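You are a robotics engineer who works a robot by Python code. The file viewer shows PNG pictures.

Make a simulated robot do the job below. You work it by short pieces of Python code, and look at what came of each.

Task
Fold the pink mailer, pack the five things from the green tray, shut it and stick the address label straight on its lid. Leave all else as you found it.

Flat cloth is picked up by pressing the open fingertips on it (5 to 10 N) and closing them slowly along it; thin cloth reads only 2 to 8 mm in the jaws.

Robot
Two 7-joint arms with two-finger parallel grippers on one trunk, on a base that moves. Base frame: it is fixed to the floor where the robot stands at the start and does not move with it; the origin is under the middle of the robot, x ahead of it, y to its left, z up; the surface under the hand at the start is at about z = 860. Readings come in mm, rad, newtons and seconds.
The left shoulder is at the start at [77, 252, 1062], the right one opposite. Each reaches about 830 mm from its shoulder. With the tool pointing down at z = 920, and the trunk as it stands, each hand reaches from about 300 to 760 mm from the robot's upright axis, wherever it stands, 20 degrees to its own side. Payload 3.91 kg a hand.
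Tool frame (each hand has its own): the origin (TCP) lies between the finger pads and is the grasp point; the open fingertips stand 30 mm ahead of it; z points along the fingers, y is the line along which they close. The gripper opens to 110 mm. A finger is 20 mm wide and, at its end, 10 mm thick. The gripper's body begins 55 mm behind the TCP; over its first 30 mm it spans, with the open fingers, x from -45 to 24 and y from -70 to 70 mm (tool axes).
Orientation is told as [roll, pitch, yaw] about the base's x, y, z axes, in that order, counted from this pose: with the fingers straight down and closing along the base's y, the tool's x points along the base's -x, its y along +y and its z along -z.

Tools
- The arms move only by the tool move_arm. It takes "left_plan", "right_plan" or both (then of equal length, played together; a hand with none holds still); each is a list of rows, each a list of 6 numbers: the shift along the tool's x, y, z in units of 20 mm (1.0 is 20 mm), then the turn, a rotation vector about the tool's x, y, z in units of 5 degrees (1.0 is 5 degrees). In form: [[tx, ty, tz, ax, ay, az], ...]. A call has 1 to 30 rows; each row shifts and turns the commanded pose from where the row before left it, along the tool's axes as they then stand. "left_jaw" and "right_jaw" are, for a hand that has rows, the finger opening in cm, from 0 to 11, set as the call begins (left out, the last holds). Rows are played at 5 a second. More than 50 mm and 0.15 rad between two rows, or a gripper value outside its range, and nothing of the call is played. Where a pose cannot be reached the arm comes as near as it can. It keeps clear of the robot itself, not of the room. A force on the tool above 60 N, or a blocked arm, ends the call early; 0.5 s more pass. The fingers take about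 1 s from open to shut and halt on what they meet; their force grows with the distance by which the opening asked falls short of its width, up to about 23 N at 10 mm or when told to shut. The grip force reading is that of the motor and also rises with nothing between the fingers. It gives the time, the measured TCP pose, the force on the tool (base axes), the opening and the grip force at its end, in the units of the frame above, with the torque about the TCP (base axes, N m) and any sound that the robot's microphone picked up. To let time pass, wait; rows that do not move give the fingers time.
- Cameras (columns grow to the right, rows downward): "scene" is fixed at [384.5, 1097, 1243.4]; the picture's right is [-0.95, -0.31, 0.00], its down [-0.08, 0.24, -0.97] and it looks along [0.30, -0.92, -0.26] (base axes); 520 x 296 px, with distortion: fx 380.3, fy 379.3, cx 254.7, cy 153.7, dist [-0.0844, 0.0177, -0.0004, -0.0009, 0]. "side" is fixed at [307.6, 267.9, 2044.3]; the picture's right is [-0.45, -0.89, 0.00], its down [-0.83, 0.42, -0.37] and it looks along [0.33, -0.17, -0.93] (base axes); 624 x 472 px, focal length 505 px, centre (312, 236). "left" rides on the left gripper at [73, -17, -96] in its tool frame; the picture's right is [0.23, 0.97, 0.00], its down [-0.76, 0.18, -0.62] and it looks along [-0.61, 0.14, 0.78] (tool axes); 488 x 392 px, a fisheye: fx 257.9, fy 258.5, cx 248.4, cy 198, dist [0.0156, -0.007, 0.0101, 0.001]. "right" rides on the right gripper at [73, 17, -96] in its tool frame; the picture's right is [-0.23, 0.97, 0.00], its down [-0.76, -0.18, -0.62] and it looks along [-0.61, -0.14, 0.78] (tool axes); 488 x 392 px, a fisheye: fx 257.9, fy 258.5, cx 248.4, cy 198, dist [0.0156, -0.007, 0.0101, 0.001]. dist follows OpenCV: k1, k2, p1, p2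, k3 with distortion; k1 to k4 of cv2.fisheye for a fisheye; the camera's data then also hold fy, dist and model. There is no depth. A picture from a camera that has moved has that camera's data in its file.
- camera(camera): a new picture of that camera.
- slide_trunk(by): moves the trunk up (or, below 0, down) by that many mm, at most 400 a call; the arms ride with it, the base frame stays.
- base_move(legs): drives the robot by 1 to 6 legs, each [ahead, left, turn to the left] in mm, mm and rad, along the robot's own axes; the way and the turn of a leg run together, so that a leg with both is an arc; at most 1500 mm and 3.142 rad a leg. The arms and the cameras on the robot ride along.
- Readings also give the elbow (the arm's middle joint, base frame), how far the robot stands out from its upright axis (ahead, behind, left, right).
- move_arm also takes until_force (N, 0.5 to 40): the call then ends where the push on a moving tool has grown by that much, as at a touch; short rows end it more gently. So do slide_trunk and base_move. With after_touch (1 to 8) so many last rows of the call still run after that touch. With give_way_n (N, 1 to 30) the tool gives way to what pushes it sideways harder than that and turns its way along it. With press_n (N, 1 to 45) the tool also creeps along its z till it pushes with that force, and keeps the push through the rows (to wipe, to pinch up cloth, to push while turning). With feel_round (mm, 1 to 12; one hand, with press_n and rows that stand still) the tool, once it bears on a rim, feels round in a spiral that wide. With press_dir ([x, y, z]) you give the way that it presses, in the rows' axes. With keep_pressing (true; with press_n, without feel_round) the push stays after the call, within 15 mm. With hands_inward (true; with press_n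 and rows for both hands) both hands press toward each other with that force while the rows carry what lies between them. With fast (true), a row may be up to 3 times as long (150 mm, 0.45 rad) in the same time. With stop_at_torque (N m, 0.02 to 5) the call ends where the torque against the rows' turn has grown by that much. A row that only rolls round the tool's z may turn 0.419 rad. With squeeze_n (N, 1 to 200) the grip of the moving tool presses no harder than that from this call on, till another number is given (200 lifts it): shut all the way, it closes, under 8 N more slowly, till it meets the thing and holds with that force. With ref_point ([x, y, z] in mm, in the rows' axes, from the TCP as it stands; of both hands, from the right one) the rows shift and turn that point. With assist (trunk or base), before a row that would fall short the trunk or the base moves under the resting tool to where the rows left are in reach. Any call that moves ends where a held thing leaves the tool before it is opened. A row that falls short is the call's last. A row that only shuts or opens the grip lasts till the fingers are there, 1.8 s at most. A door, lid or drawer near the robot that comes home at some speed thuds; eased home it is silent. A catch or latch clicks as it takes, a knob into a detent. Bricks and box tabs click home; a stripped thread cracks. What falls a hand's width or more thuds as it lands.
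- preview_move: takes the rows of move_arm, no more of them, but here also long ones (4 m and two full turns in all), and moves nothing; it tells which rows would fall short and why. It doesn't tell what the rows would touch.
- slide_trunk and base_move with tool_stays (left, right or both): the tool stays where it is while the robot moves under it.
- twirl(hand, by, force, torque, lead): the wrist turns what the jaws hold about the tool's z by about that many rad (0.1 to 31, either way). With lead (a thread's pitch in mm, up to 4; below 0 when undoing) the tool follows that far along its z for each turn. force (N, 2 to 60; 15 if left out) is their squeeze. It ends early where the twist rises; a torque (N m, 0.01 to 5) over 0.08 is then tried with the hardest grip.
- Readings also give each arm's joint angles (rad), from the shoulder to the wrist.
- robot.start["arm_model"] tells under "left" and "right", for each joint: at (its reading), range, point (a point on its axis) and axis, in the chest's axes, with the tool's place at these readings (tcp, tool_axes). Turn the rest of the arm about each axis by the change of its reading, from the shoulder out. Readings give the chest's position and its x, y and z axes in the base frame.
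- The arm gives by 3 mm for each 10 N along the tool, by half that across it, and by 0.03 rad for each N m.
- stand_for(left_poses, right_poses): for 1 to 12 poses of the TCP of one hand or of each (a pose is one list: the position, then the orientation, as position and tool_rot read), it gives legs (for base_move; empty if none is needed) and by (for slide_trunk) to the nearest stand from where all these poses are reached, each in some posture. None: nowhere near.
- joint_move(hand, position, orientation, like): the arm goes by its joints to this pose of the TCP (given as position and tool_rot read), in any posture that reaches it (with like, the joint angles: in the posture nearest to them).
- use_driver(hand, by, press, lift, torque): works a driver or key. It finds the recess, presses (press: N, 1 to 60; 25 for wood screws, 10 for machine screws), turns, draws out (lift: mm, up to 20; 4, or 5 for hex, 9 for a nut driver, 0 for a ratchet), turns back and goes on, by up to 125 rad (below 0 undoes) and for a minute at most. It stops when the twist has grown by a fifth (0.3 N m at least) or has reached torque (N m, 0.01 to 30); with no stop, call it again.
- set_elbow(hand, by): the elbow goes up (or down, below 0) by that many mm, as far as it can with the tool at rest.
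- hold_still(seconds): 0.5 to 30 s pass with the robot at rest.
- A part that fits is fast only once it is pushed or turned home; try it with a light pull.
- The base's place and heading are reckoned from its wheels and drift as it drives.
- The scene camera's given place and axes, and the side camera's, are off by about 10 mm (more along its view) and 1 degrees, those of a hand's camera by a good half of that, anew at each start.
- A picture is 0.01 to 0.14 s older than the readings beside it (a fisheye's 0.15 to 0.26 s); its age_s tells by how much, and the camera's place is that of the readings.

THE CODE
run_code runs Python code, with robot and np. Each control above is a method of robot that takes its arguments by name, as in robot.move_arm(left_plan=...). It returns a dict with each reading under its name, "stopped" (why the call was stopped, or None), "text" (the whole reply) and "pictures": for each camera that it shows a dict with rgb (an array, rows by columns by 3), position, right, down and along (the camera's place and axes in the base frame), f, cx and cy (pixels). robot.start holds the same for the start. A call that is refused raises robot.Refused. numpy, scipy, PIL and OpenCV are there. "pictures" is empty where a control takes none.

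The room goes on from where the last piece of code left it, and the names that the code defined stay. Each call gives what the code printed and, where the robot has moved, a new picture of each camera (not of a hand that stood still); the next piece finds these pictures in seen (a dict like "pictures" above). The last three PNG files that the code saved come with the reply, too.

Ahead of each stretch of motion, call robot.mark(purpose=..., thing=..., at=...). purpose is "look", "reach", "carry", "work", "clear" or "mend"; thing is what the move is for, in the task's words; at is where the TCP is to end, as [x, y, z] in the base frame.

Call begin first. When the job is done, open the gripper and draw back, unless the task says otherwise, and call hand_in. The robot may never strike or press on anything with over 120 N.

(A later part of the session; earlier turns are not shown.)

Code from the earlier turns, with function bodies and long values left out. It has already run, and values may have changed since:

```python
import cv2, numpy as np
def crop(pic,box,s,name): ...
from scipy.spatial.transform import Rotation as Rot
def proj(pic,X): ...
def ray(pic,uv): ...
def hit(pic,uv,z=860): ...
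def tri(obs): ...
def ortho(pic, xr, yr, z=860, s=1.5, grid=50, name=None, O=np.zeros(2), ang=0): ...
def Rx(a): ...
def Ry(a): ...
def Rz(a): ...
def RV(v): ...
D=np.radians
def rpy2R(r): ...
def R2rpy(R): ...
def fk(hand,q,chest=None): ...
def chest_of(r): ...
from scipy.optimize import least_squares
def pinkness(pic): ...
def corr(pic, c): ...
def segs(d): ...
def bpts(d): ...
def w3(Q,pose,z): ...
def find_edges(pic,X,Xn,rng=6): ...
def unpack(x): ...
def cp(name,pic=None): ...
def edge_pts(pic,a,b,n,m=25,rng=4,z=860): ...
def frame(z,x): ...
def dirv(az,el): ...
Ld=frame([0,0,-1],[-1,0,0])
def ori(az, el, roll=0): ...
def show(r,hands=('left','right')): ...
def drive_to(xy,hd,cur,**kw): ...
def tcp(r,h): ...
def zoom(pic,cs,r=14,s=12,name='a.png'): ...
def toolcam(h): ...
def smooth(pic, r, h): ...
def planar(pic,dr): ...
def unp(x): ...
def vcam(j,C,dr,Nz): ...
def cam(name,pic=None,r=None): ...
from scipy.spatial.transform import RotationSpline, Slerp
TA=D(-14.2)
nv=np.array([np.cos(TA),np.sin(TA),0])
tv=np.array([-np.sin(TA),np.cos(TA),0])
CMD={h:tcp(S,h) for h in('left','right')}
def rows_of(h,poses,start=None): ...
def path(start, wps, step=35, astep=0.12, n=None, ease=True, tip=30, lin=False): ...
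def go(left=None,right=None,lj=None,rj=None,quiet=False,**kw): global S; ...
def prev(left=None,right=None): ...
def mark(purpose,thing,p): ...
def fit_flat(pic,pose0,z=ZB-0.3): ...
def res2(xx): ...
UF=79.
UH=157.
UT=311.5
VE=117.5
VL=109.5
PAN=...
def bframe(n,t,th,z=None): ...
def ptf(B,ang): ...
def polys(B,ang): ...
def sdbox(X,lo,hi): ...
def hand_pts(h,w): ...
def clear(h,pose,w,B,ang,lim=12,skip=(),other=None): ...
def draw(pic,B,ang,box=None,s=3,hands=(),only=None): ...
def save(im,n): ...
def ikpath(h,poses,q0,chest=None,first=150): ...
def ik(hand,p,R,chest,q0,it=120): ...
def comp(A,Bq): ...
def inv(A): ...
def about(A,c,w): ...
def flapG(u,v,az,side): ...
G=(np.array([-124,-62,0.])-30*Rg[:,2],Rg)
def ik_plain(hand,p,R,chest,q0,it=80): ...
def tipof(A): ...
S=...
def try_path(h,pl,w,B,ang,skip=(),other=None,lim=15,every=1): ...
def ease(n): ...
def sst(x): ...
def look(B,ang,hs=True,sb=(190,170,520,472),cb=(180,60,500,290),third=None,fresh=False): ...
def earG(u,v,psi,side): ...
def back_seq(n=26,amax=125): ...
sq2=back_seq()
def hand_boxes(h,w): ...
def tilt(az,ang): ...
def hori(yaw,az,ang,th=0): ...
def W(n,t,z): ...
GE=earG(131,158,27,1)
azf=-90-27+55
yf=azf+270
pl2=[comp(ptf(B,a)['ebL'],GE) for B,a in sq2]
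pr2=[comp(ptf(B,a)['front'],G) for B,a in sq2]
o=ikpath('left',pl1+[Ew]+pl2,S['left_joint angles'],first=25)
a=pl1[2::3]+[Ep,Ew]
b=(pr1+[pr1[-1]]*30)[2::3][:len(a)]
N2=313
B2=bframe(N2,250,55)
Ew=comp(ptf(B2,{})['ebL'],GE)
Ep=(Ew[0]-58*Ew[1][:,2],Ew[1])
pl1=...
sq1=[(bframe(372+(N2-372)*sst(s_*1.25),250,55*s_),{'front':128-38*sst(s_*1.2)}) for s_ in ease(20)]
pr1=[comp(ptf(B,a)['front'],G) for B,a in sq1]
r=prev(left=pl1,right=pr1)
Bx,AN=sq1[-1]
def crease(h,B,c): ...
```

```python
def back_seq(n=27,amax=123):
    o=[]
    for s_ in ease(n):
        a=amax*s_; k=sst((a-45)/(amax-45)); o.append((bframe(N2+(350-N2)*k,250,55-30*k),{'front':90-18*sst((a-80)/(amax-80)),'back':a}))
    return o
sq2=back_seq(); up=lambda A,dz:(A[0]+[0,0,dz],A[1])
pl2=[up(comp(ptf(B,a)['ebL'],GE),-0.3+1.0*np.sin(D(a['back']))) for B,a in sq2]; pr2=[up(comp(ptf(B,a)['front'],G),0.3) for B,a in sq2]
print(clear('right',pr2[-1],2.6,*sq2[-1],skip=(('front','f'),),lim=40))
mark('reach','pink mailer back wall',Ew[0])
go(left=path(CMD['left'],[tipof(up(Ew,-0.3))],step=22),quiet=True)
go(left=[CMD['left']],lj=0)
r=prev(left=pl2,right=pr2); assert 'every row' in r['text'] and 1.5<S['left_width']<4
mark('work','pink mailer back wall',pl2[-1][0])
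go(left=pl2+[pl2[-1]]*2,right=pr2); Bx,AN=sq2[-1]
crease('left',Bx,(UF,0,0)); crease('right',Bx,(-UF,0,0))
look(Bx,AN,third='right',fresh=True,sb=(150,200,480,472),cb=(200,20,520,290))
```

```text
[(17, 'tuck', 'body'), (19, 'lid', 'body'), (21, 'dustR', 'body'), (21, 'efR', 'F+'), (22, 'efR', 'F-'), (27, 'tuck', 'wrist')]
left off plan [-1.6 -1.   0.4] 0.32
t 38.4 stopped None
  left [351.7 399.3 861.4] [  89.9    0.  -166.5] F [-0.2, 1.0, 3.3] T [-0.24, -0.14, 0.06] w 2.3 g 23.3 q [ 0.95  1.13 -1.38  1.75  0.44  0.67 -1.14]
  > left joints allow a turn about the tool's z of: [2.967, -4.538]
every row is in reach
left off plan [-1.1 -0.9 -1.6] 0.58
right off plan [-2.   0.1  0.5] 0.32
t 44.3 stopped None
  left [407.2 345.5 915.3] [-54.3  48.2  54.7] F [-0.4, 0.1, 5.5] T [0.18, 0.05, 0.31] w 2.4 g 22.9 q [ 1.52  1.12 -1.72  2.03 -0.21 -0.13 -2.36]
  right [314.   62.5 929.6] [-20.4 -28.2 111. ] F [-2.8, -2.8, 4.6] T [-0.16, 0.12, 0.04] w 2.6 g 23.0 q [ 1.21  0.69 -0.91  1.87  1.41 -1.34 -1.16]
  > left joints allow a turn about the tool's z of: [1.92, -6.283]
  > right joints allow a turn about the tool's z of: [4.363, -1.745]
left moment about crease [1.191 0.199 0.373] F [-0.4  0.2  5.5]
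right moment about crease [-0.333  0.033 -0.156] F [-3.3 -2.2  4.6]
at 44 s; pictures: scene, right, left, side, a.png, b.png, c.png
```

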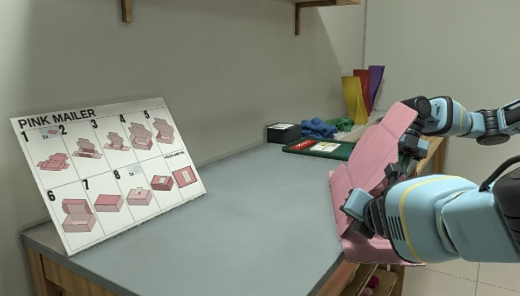

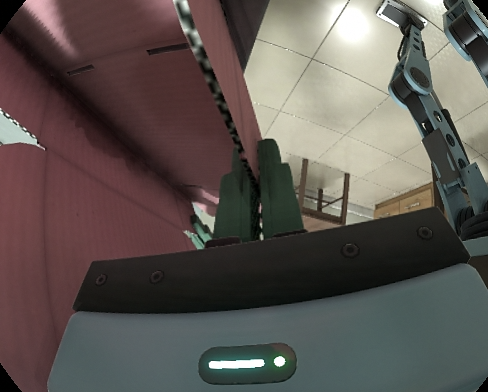

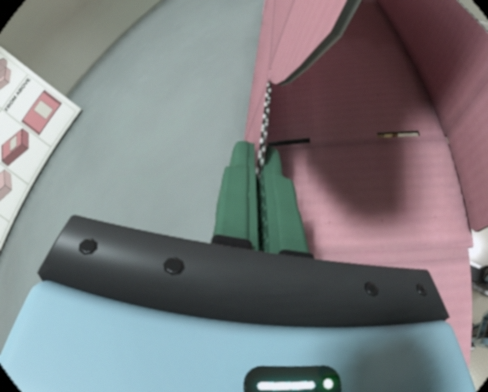

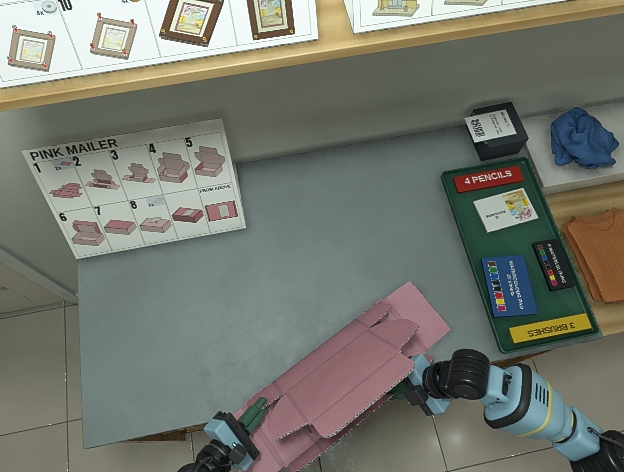

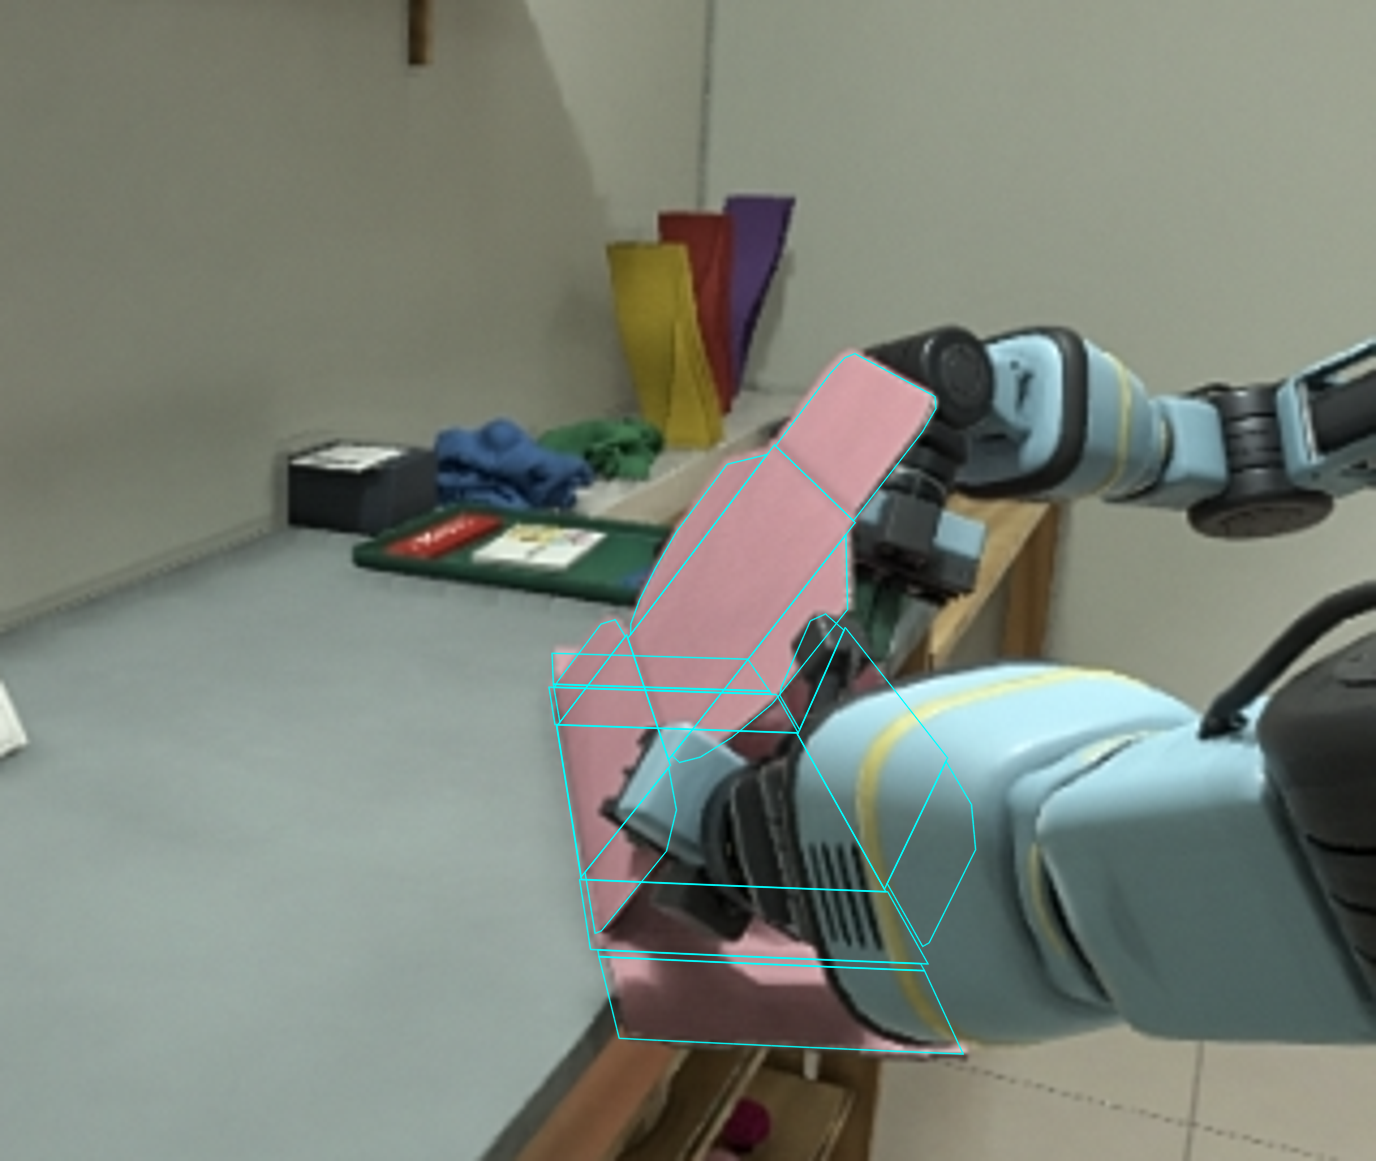

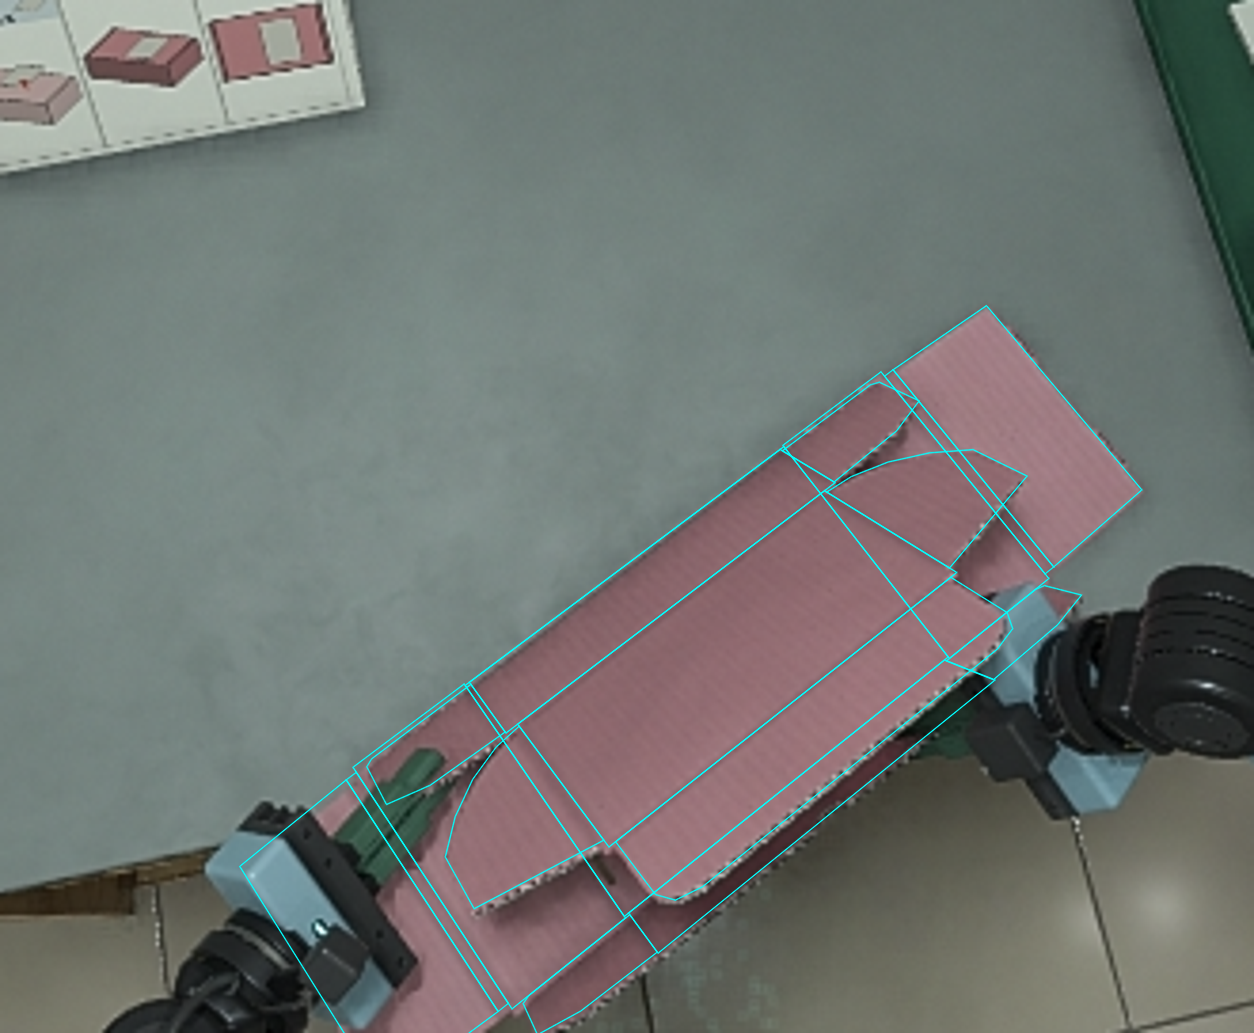

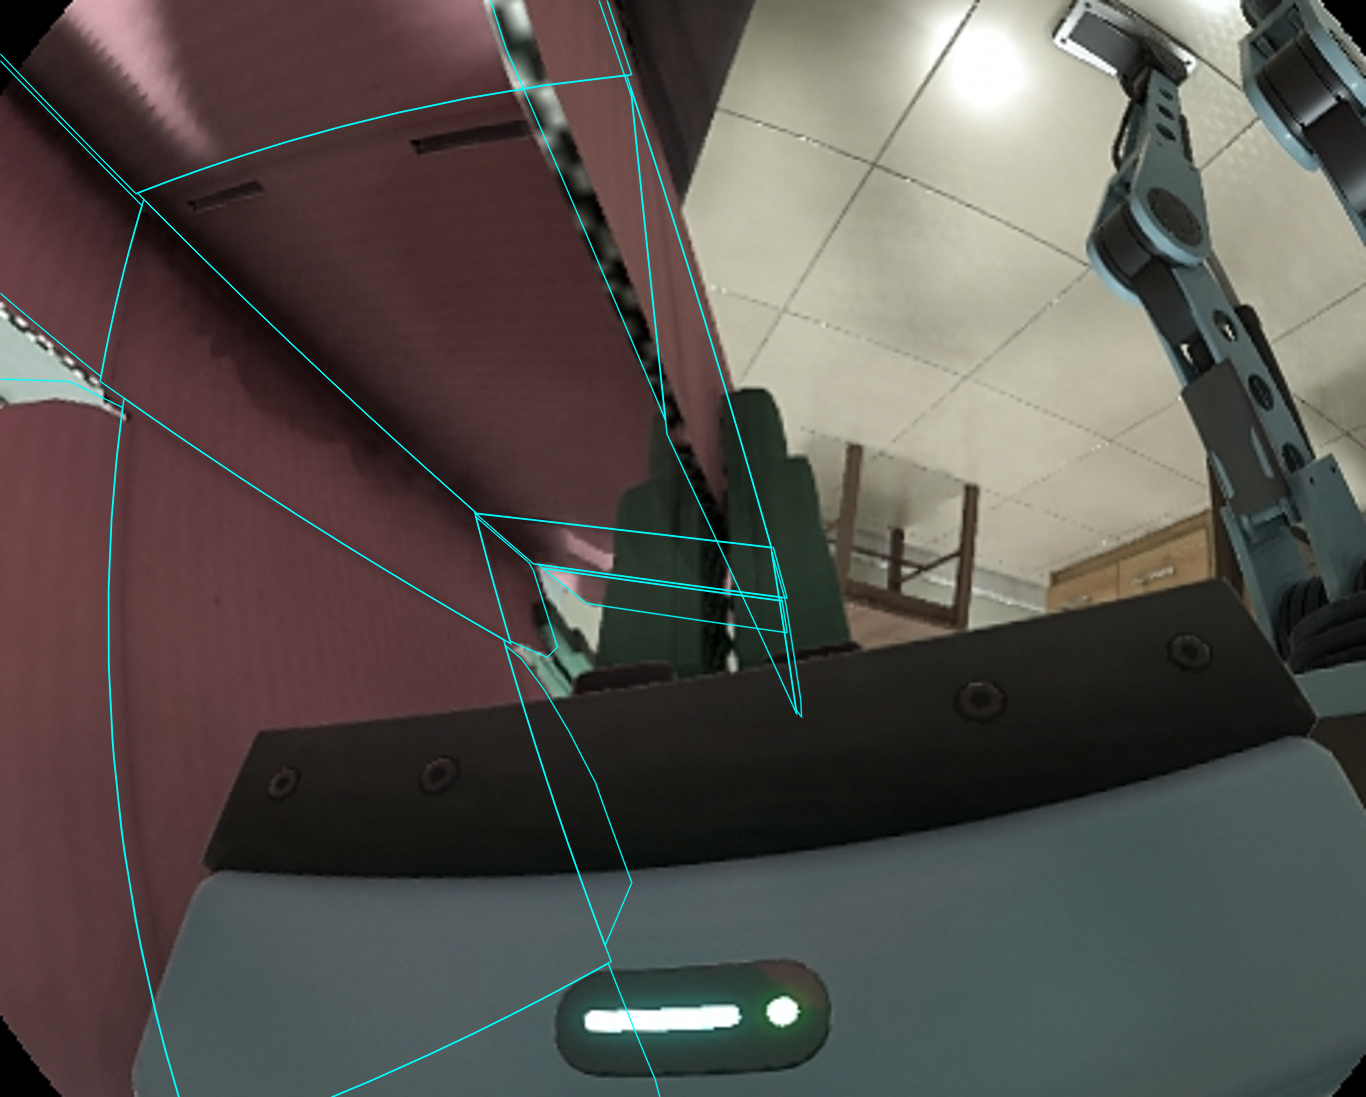

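```python
sq3=[(Bx,{'front':72+18*sst((s_-0.2)/0.8),'back':123-33*s_}) for s_ in ease(9)]
pl3=[up(comp(ptf(B,a)['ebL'],GE),1.0) for B,a in sq3]; pr3=[up(comp(ptf(B,a)['front'],G),0.6) for B,a in sq3]
r=prev(left=pl3,right=pr3); assert 'every row' in r['text']
mark('work','pink mailer back wall',pl3[-1][0])
go(left=pl3+[pl3[-1]]*2,right=pr3,lj=26); Bx,AN=sq3[-1]
crease('left',Bx,(UF,0,0)); crease('right',Bx,(-UF,0,0))
look(Bx,AN,third='left',fresh=True,sb=(150,200,480,472),cb=(200,20,520,290))
```

```text
every row is in reach
left off plan [-0.2 -0.6 -2.5] 0.66
right off plan [ 1.3  1.5 -0.2] 0.4
t 46.6 stopped None
  left [443.3 352.2 925.4] [  0.5  62.4 101.4] F [0.6, 0.6, -0.4] T [-0.02, 0.0, 0.02] w 26.6 g 0.1 q [ 2.04  0.96 -2.25  1.77  0.24  0.31 -2.05]
  right [339.1  67.2 932.7] [-1.000e-01 -3.010e+01  1.012e+02] F [-0.4, -1.3, -0.2] T [0.1, 0.02, 0.1] w 2.6 g 22.9 q [ 1.36  0.52 -0.97  1.57  1.54 -1.6  -1.11]
  > left joints allow a turn about the tool's z of: [1.92, -5.411]
  > right joints allow a turn about the tool's z of: [4.014, -1.745]
left moment about crease [-0.124  0.049 -0.109] F [ 0.7  0.5 -0.4]
right moment about crease [ 0.203 -0.044  0.049] F [-0.6 -1.2 -0.2]
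at 47 s; pictures: scene, right, left, side, a.png, b.png, c.png
```

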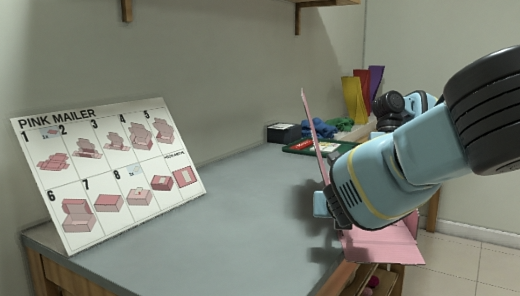

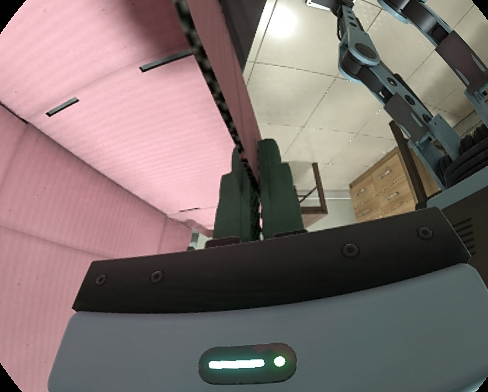

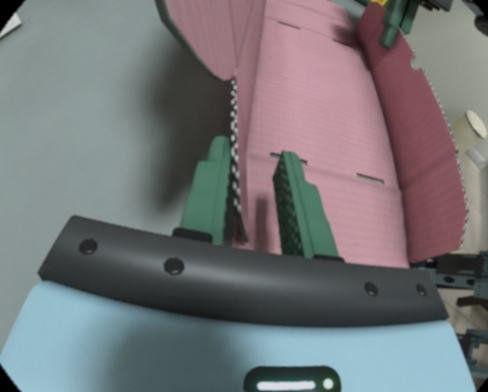

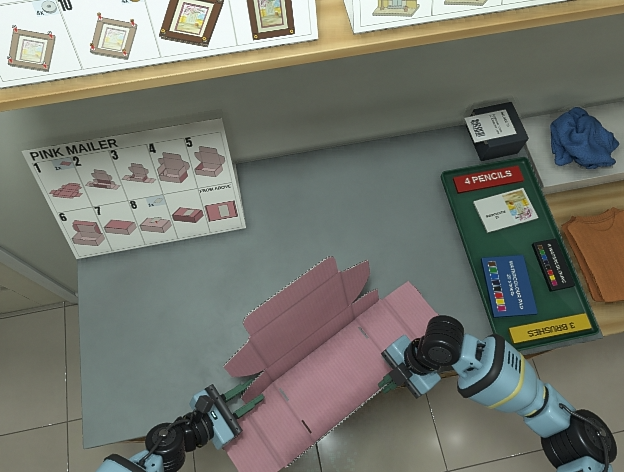

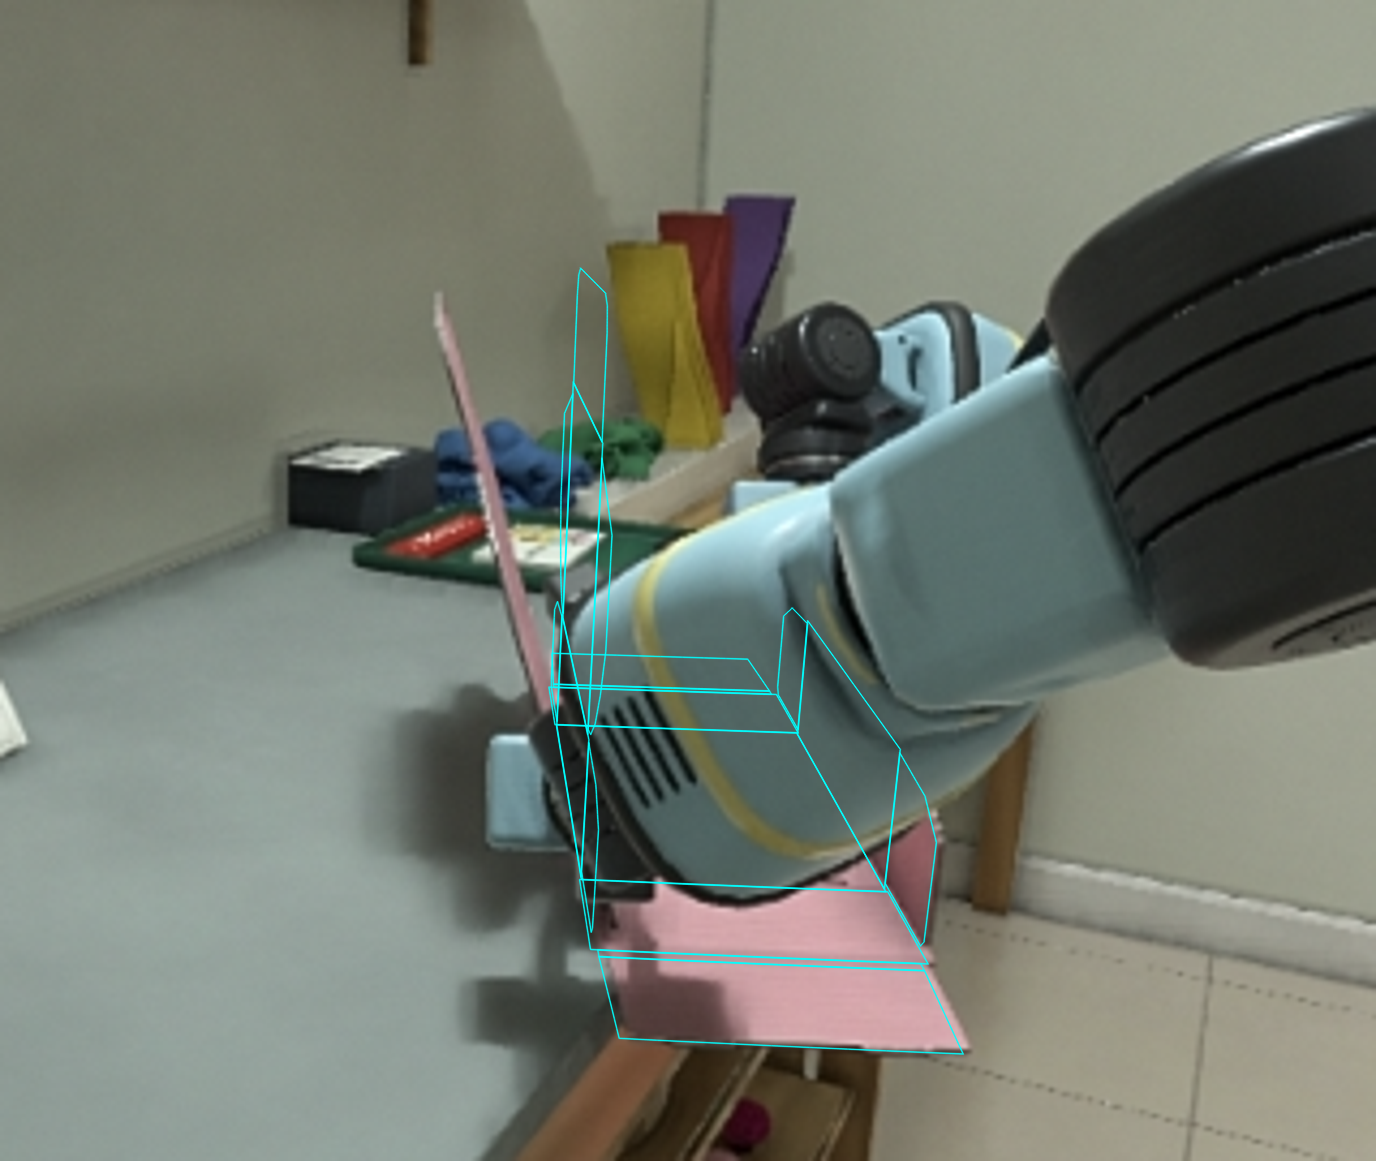

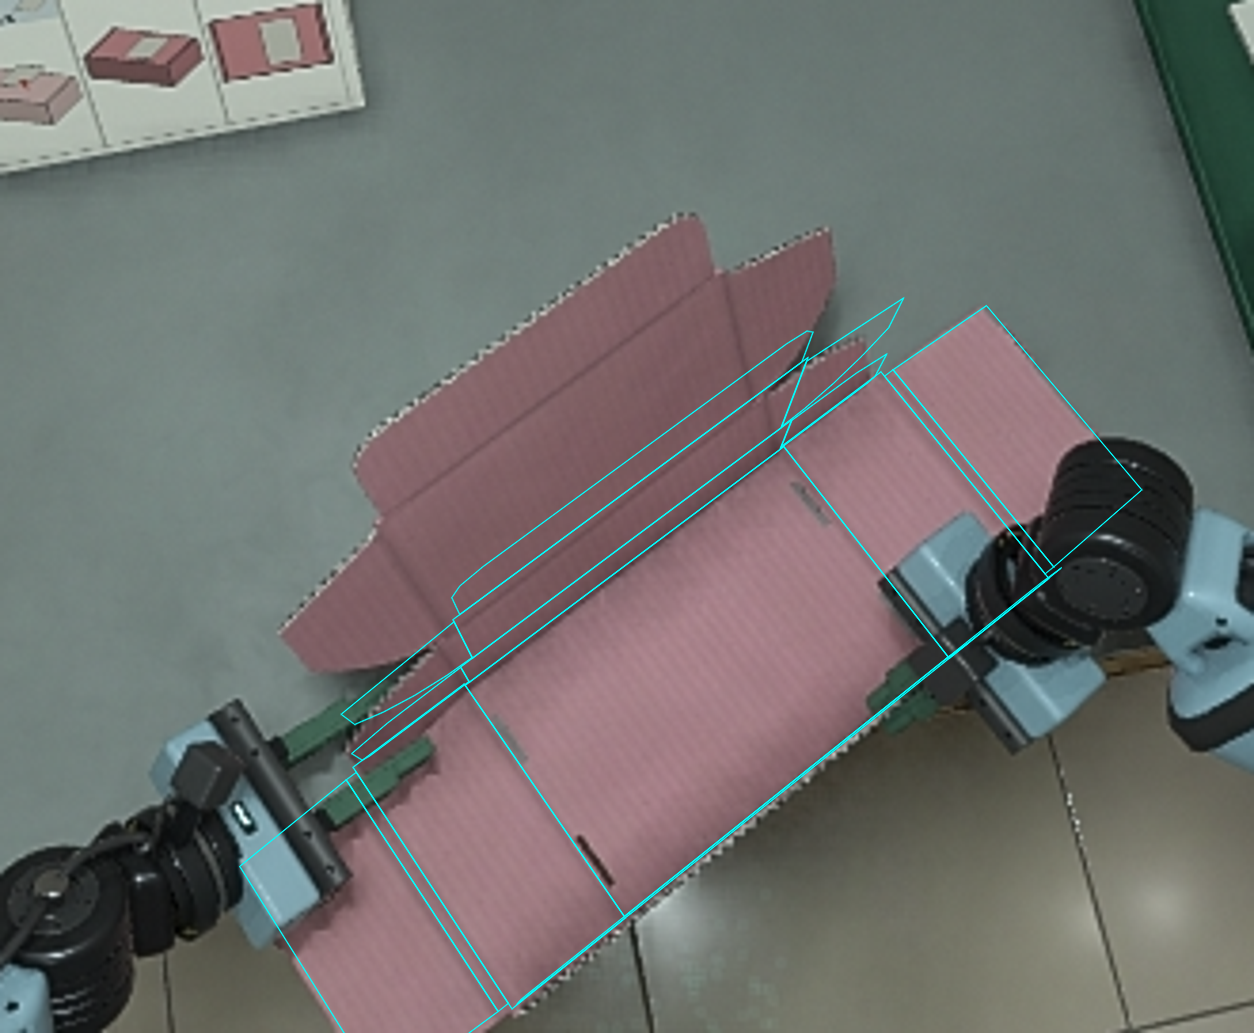

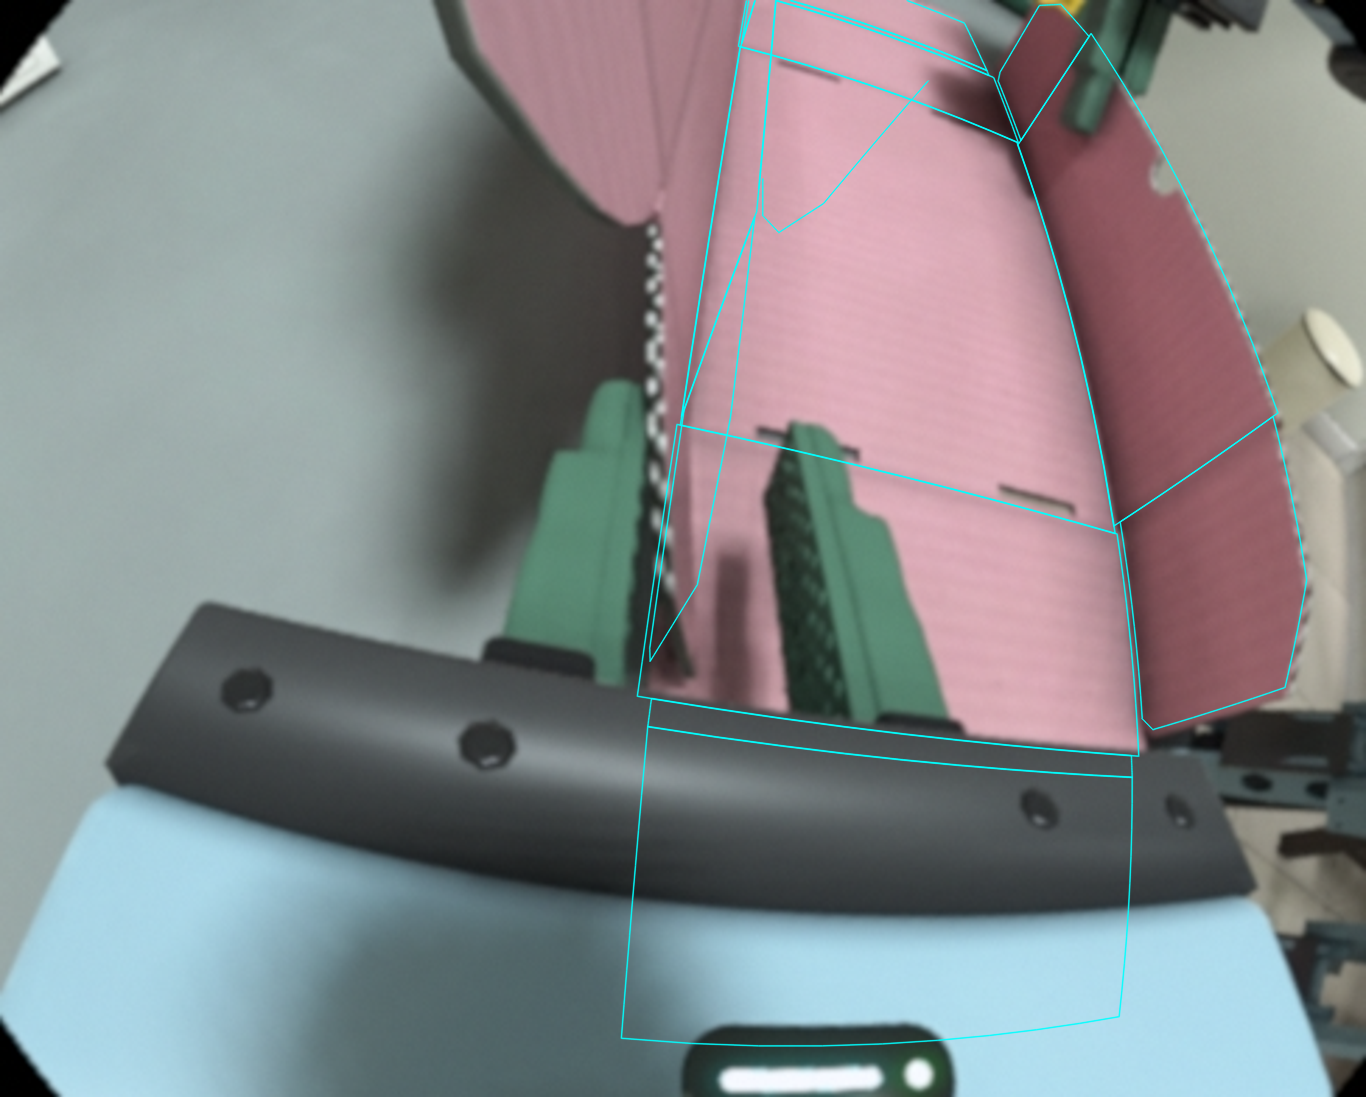

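```python
def px(X,Y,box,s): return np.array([(X+.5)/s-.5+box[0],(Y+.5)/s-.5+box[1]])
def fitbox(obs,B3,ang,free,pose=True):
    # obs: (camera, panel, (u,v), pixel)
    x0=np.r_[B3,[ang.get(k,0) for k in free]]
    def mk(x): a=dict(ang); a.update(zip(free,x[3:])); return bframe(*x[:3]),a
    def res(x):
        B,a=mk(x); T=ptf(B,a)
        return np.r_[np.concatenate([proj(c,T[k][0]+T[k][1]@np.r_[uv,0.])-q for c,k,uv,q in obs]),(x[:3]-B3)/(np.array([3,3,1.5]) if pose else 0.01),(x[3:]-x0[3:])/60]
    o=least_squares(res,x0,loss='soft_l1'); print('box',o.x[:3].round(1),{k:round(float(v),1) for k,v in zip(free,o.x[3:])},'res',o.fun[:2*len(obs)].round(1).tolist())
    return o.x[:3],mk(o.x)[1]
sd=cam('side'); sc=cam('scene'); lc=cam('left',seen['left'],S); rc=cam('right',seen['right'],S)
sb=(150,200); cb=(200,20)
obs=[(sd,'dustL',(280.5,178.5),px(279,634,sb,3.8)),(sd,'dustR',(280.5,-178.5),px(829,229,sb,3.8)),(sd,'lid',(UT,VL),px(377,521,sb,3.8)),(sd,'lid',(UT,-VL),px(721,273,sb,3.8)),
 (sd,'back',(UH,VL),px(440,648,sb,3.8)),(sd,'back',(UH,-VL),px(766,392,sb,3.8)),(sd,'ebR',(139,-192.5),px(866,341,sb,3.8)),
 (sd,'inR',(73.5,-281.5),px(986,306,sb,3.8)),(sd,'bot',(41,114.5),px(510,741,sb,3.8)),(sd,'bot',(-41,114.5),px(596,860,sb,3.8)),(sd,'bot',(41,-114.5),px(810,503,sb,3.8)),
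 (lc,'back',(UH,VE),px(655,228,(0,0),2.8)),(lc,'ebL',(152,167),px(670,590,(0,0),2.8)),(lc,'ebL',(139,192.5),px(688,675,(0,0),2.8)),(lc,'bot',(-41,114.5),px(1037,498,(0,0),2.8)),(lc,'bot',(41,-114.5),px(808,70,(0,0),2.8))]
B3,AN=fitbox(obs,np.array([350,250,25.]),{'front':90,'back':76},['back','lid','ebL'])
Bx=bframe(*B3); look(Bx,AN,third='left',sb=(150,200,480,472),cb=(200,20,520,290))
```

```text
box [347.  253.9  26.1] {'back': 73.3, 'lid': 1.7, 'ebL': 9.1} res [-1.1, 1.7, -1.3, -0.1, -1.1, 2.9, -0.6, 0.4, 0.8, -2.9, -5.1, 3.1, -2.5, -1.5, -3.0, -0.1, -1.1, 0.5, -1.4, 0.3, -1.0, 0.5, 0.7, -2.5, 0.3, -54.8, -0.3, -22.9, 0.9, 3.1, 0.7, 2.0]
at 47 s; pictures: a.png, b.png, c.png
```

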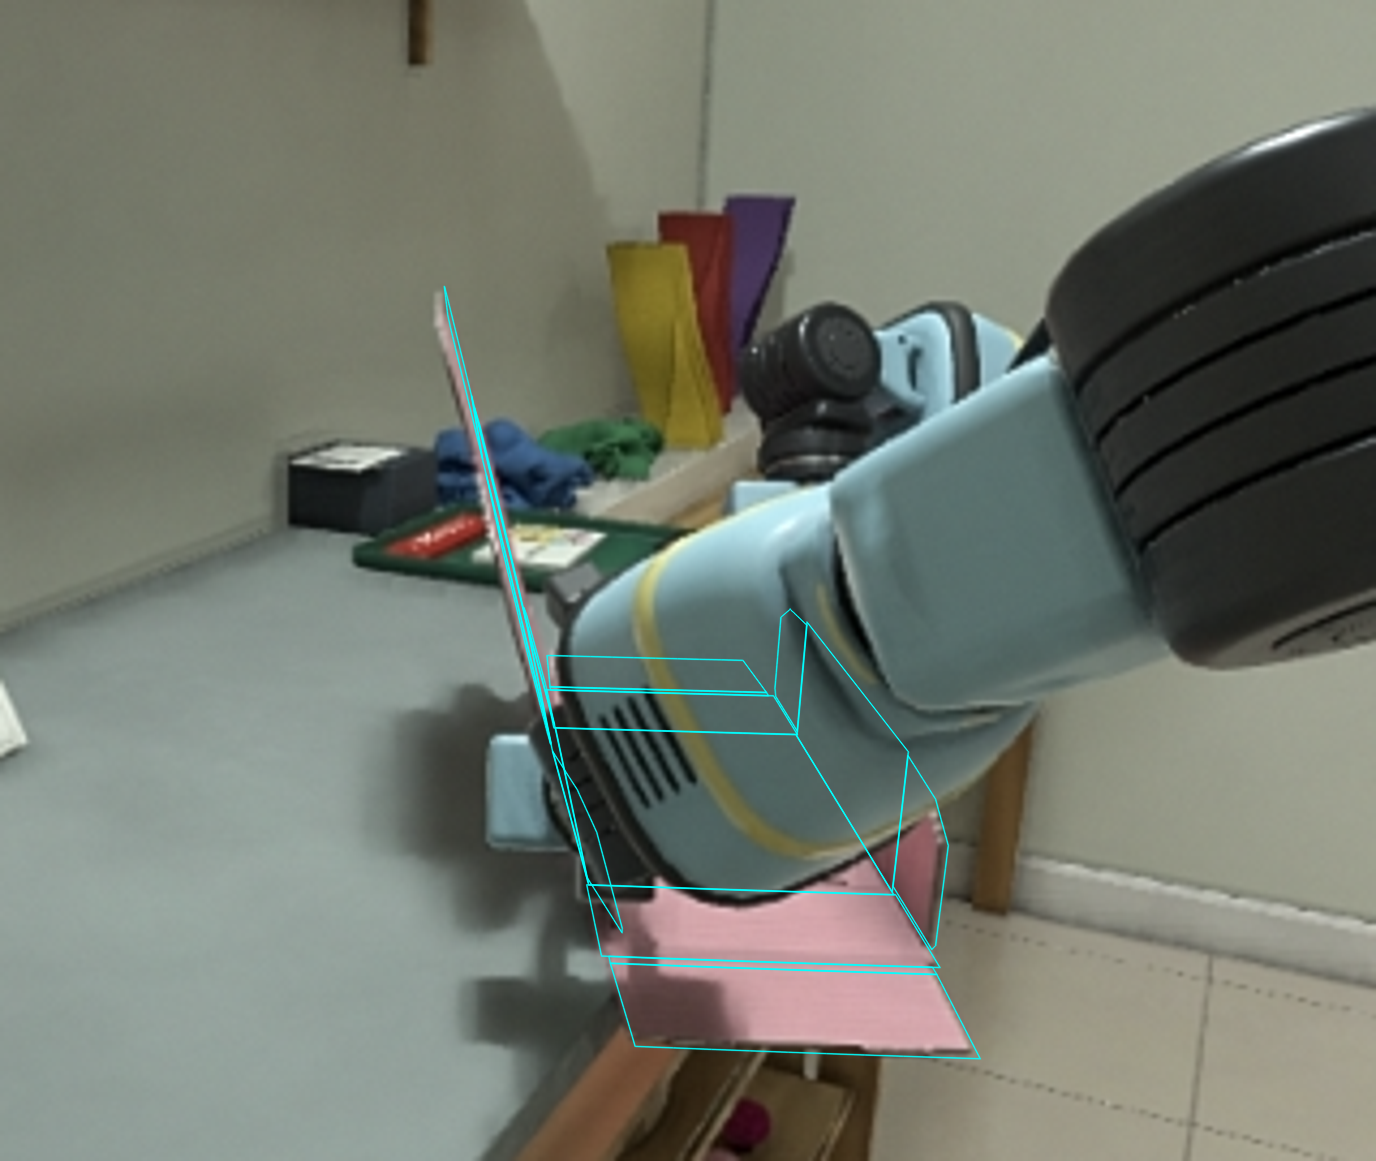

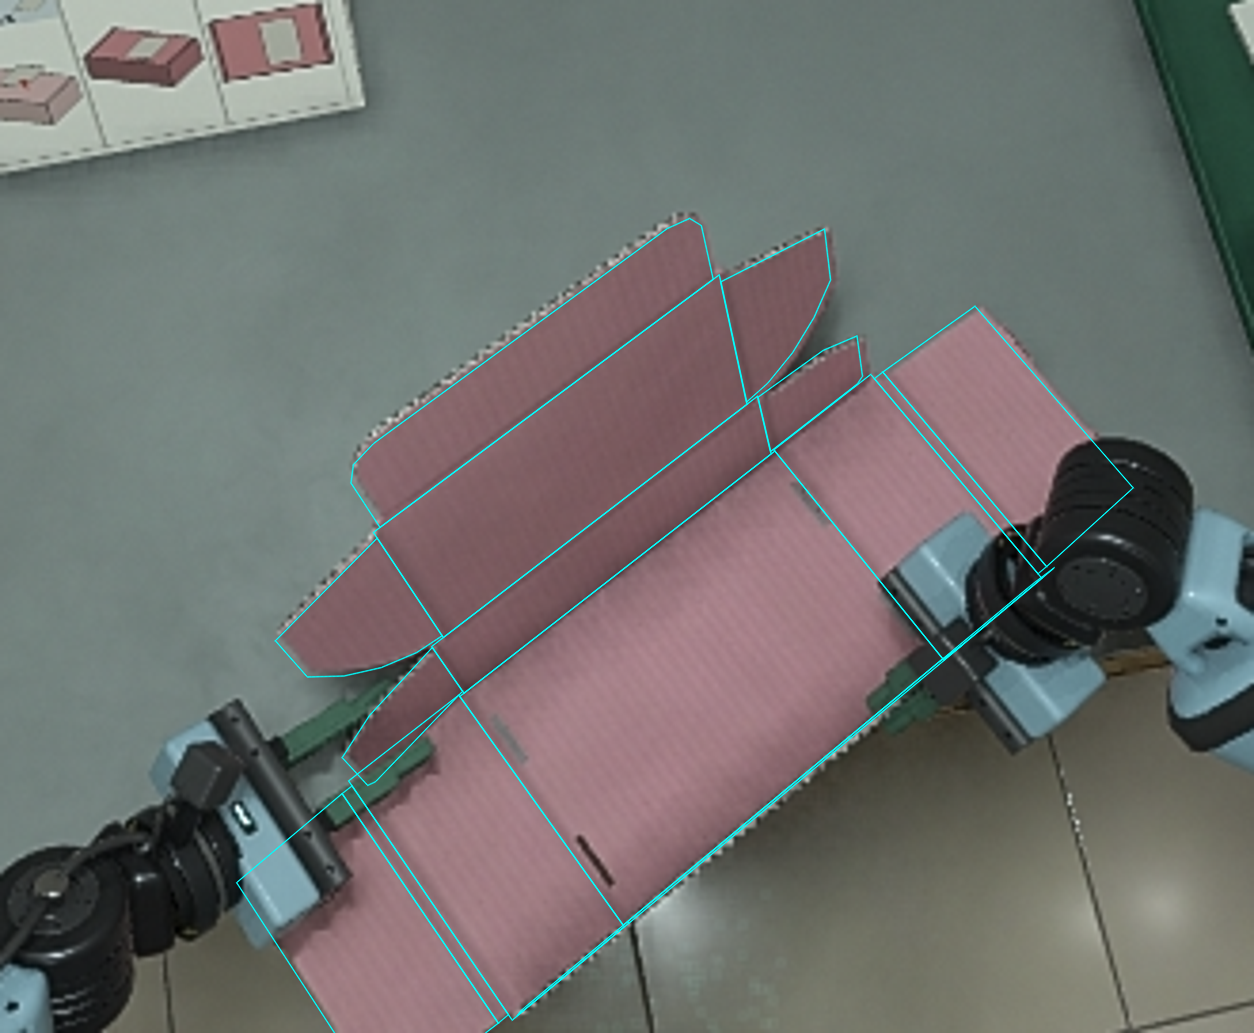

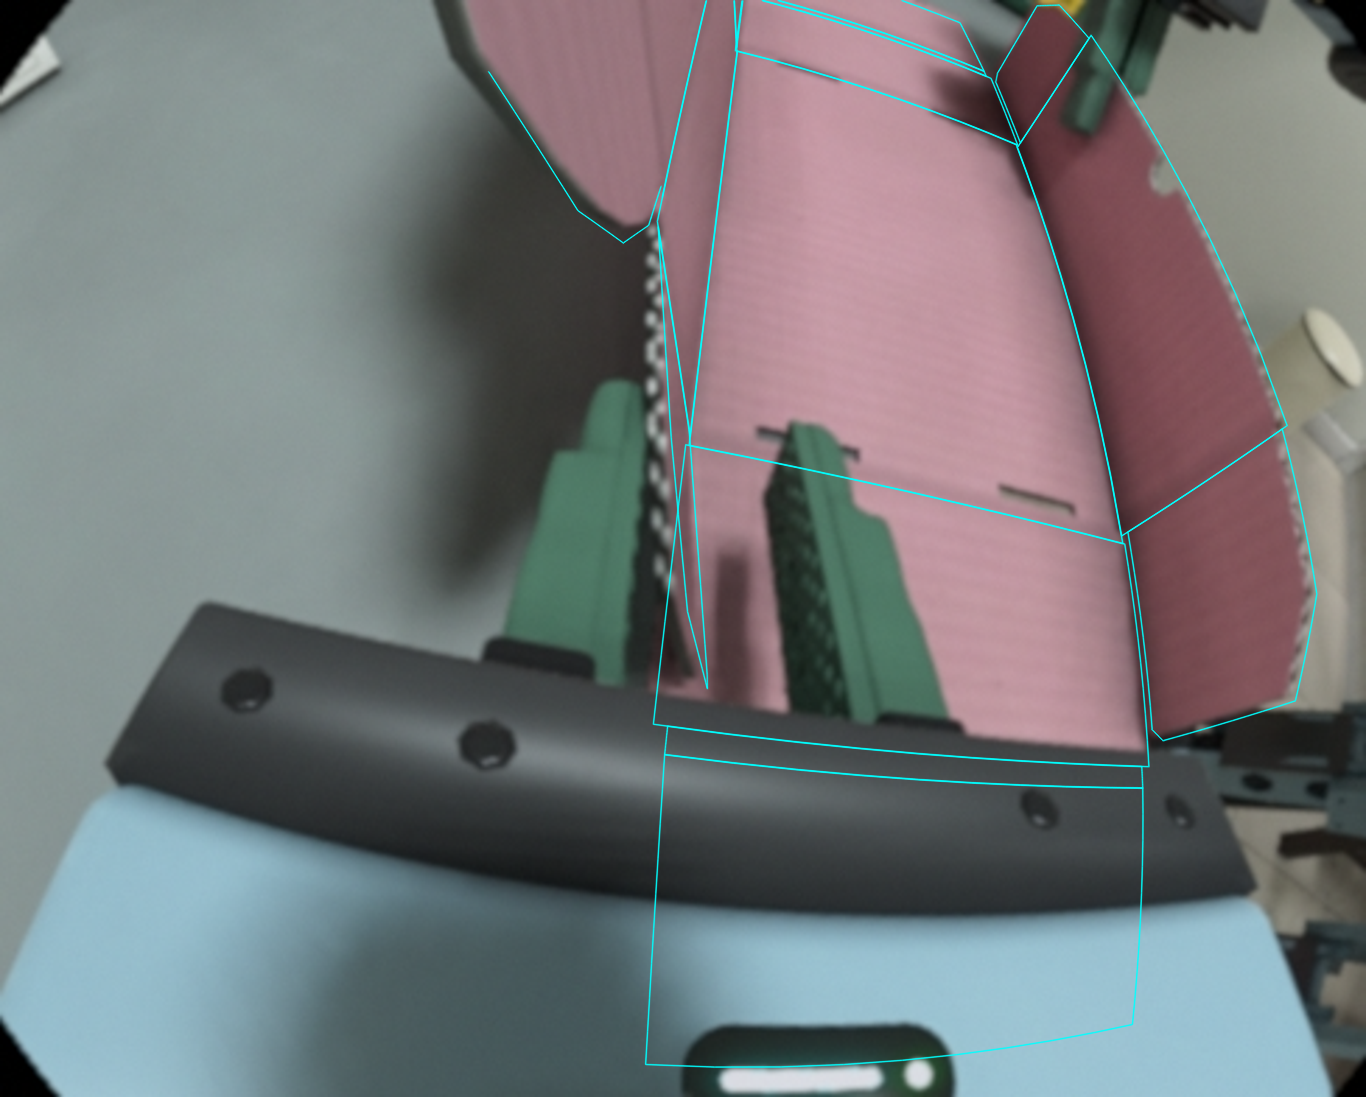

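```python
Bx=bframe(350,250,25); AN={'front':90,'back':75,'ebL':6}
def meanF(n=12,camn='scene'):
    rs=[robot.camera(camera=camn) for _ in range(n)]
    o=dict(rs[-1])
    for h in('left','right'):
        for k in('_contact_force','_ft_torque'):
            a=np.array([r[h+k] for r in rs]); o[h+k]=a.mean(0).round(3).tolist(); print(h,k,a.mean(0).round(3),a.std(0).round(3))
    print(rs[0]['time_s'],rs[-1]['time_s']); return o
S=meanF(10)
crease('left',Bx,(UF,0,0)); crease('right',Bx,(-UF,0,0))
```

```text
Traceback (most recent call last):
  File "code38", line 10, in <module>
    S=meanF(10)
  File "code38", line 8, in meanF
    a=np.array([r[h+k] for r in rs]); o[h+k]=a.mean(0).round(3).tolist(); print(h,k,a.mean(0).round(3),a.std(0).round(3))
                ~^^^^^
KeyError: 'left_contact_force'
at 47 s; pictures: none, as the robot has not moved
```

```python
def pen(h,pose,w,B,ang,k,parts=None):
    p,R=pose; T=ptf(B,ang)[k]; X=(T[0]+FINE[k]@T[1].T-p)@R
    return min(sdbox(X,lo,hi).min() for b,(lo,hi) in hand_boxes(h,w).items() if (parts is None and b[0] in 'fF') or (parts and b in parts))-1.3
FINE={}
for k,(par,hg,poly) in PAN.items():
    q=np.array(poly,float); pts=[a+(b-a)*t for a,b in zip(q,np.roll(q,-1,0)) for t in np.linspace(0,1,int(np.linalg.norm(b-a)/2)+2)]
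    pts+=[(u,v) for u in np.arange(q[:,0].min(),q[:,0].max(),3) for v in np.arange(q[:,1].min(),q[:,1].max(),3) if cv2.pointPolygonTest(q.astype(np.float32),(float(u),float(v)),False)>0]
    FINE[k]=np.c_[np.array(pts),np.zeros(len(pts))]
def push_sim(h,pl,w,B,ang,k,a0,sub=4):
    a=a0; out=[]; last=pl[0]
    for i,pz in enumerate(pl):
        for f in np.linspace(0,1,sub+1)[1:]:
            pp=(last[0]*(1-f)+pz[0]*f,pz[1]); an=ang(i) if callable(ang) else ang
            while pen(h,pp,w,B,{**an,k:a},k)<0 and a<179: a+=1
        out.append(a); last=pz
    return out
def side_ori(g,psi):
    # hand on side g (+1 left) pointing inward, psi below level, camera on top, jaws along u (box frame)
    return frame([0,-g*np.cos(D(psi)),-np.sin(D(psi))],[0,-g*np.sin(D(psi)),np.cos(D(psi))])
def inbox(B,wps): return [(B[0]+B[1]@np.array(p,float),B[1]@R) for p,R in wps]
JW=70
def ear_back(g): return [((u-JW/2,g*v,z),side_ori(g,psi)) for u,v,z,psi in((76,162,48,31),(50,148,44,42),(38,120,42,50),(42,94,42,52),(48,80,42,52))]
plb=path(CMD['left'],inbox(Bx,ear_back(1)),step=16,astep=0.07); print(len(plb))
for aw in(85,74):
    an=push_sim('left',plb,JW,Bx,{'front':90,'back':aw},'ebL',0); print(aw,an)
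    print([clear('left',pz,JW,Bx,{'front':90,'back':aw,'ebL':a},lim=12,skip=(('ebL','f'),),other=('right',CMD['right'],3))[:2] for pz,a in zip(plb,an)])
prev(left=plb)
def ear_front(g): return [((u,g*v,z),side_ori(g,psi)) for u,v,z,psi in((-102,166,48,54),(-72,168,44,55),(-43,150,44,55),(-32,120,44,55),(-37,94,44,55),(-43,82,44,55))]
wf=inbox(Bx,ear_front(1)); st=(wf[0][0]-30*wf[0][1][:,2],wf[0][1]); plf=path(st,wf[1:],step=18); print(len(plf))
an=push_sim('left',plf,0,Bx,{'front':90,'back':74,'ebL':85},'efL',0); print(an)
print([clear('left',pz,0,Bx,{'front':90,'back':74,'ebL':85,'efL':a},lim=12,skip=(('efL','f'),),other=('right',CMD['right'],3))[:2] for pz,a in zip(plf,an)])
```

```text
13
85 [0, 0, 3, 18, 31, 45, 59, 77, 98, 119, 137, 148, 153]
[[], [], [], [], [], [], [], [], [], [], [(10, 'dustL', 'body')], [(6, 'dustL', 'body'), (11, 'lid', 'body')], [(4, 'dustL', 'body'), (7, 'lid', 'body')]]
74 [0, 4, 19, 31, 41, 52, 63, 79, 96, 113, 130, 141, 145]
[[], [], [], [], [], [], [], [], [], [], [], [], []]
every row is in reach
10
[0, 10, 29, 50, 67, 86, 108, 131, 145, 151]
[[], [], [], [], [], [], [], [], [], []]
at 47 s; pictures: scene, side
```

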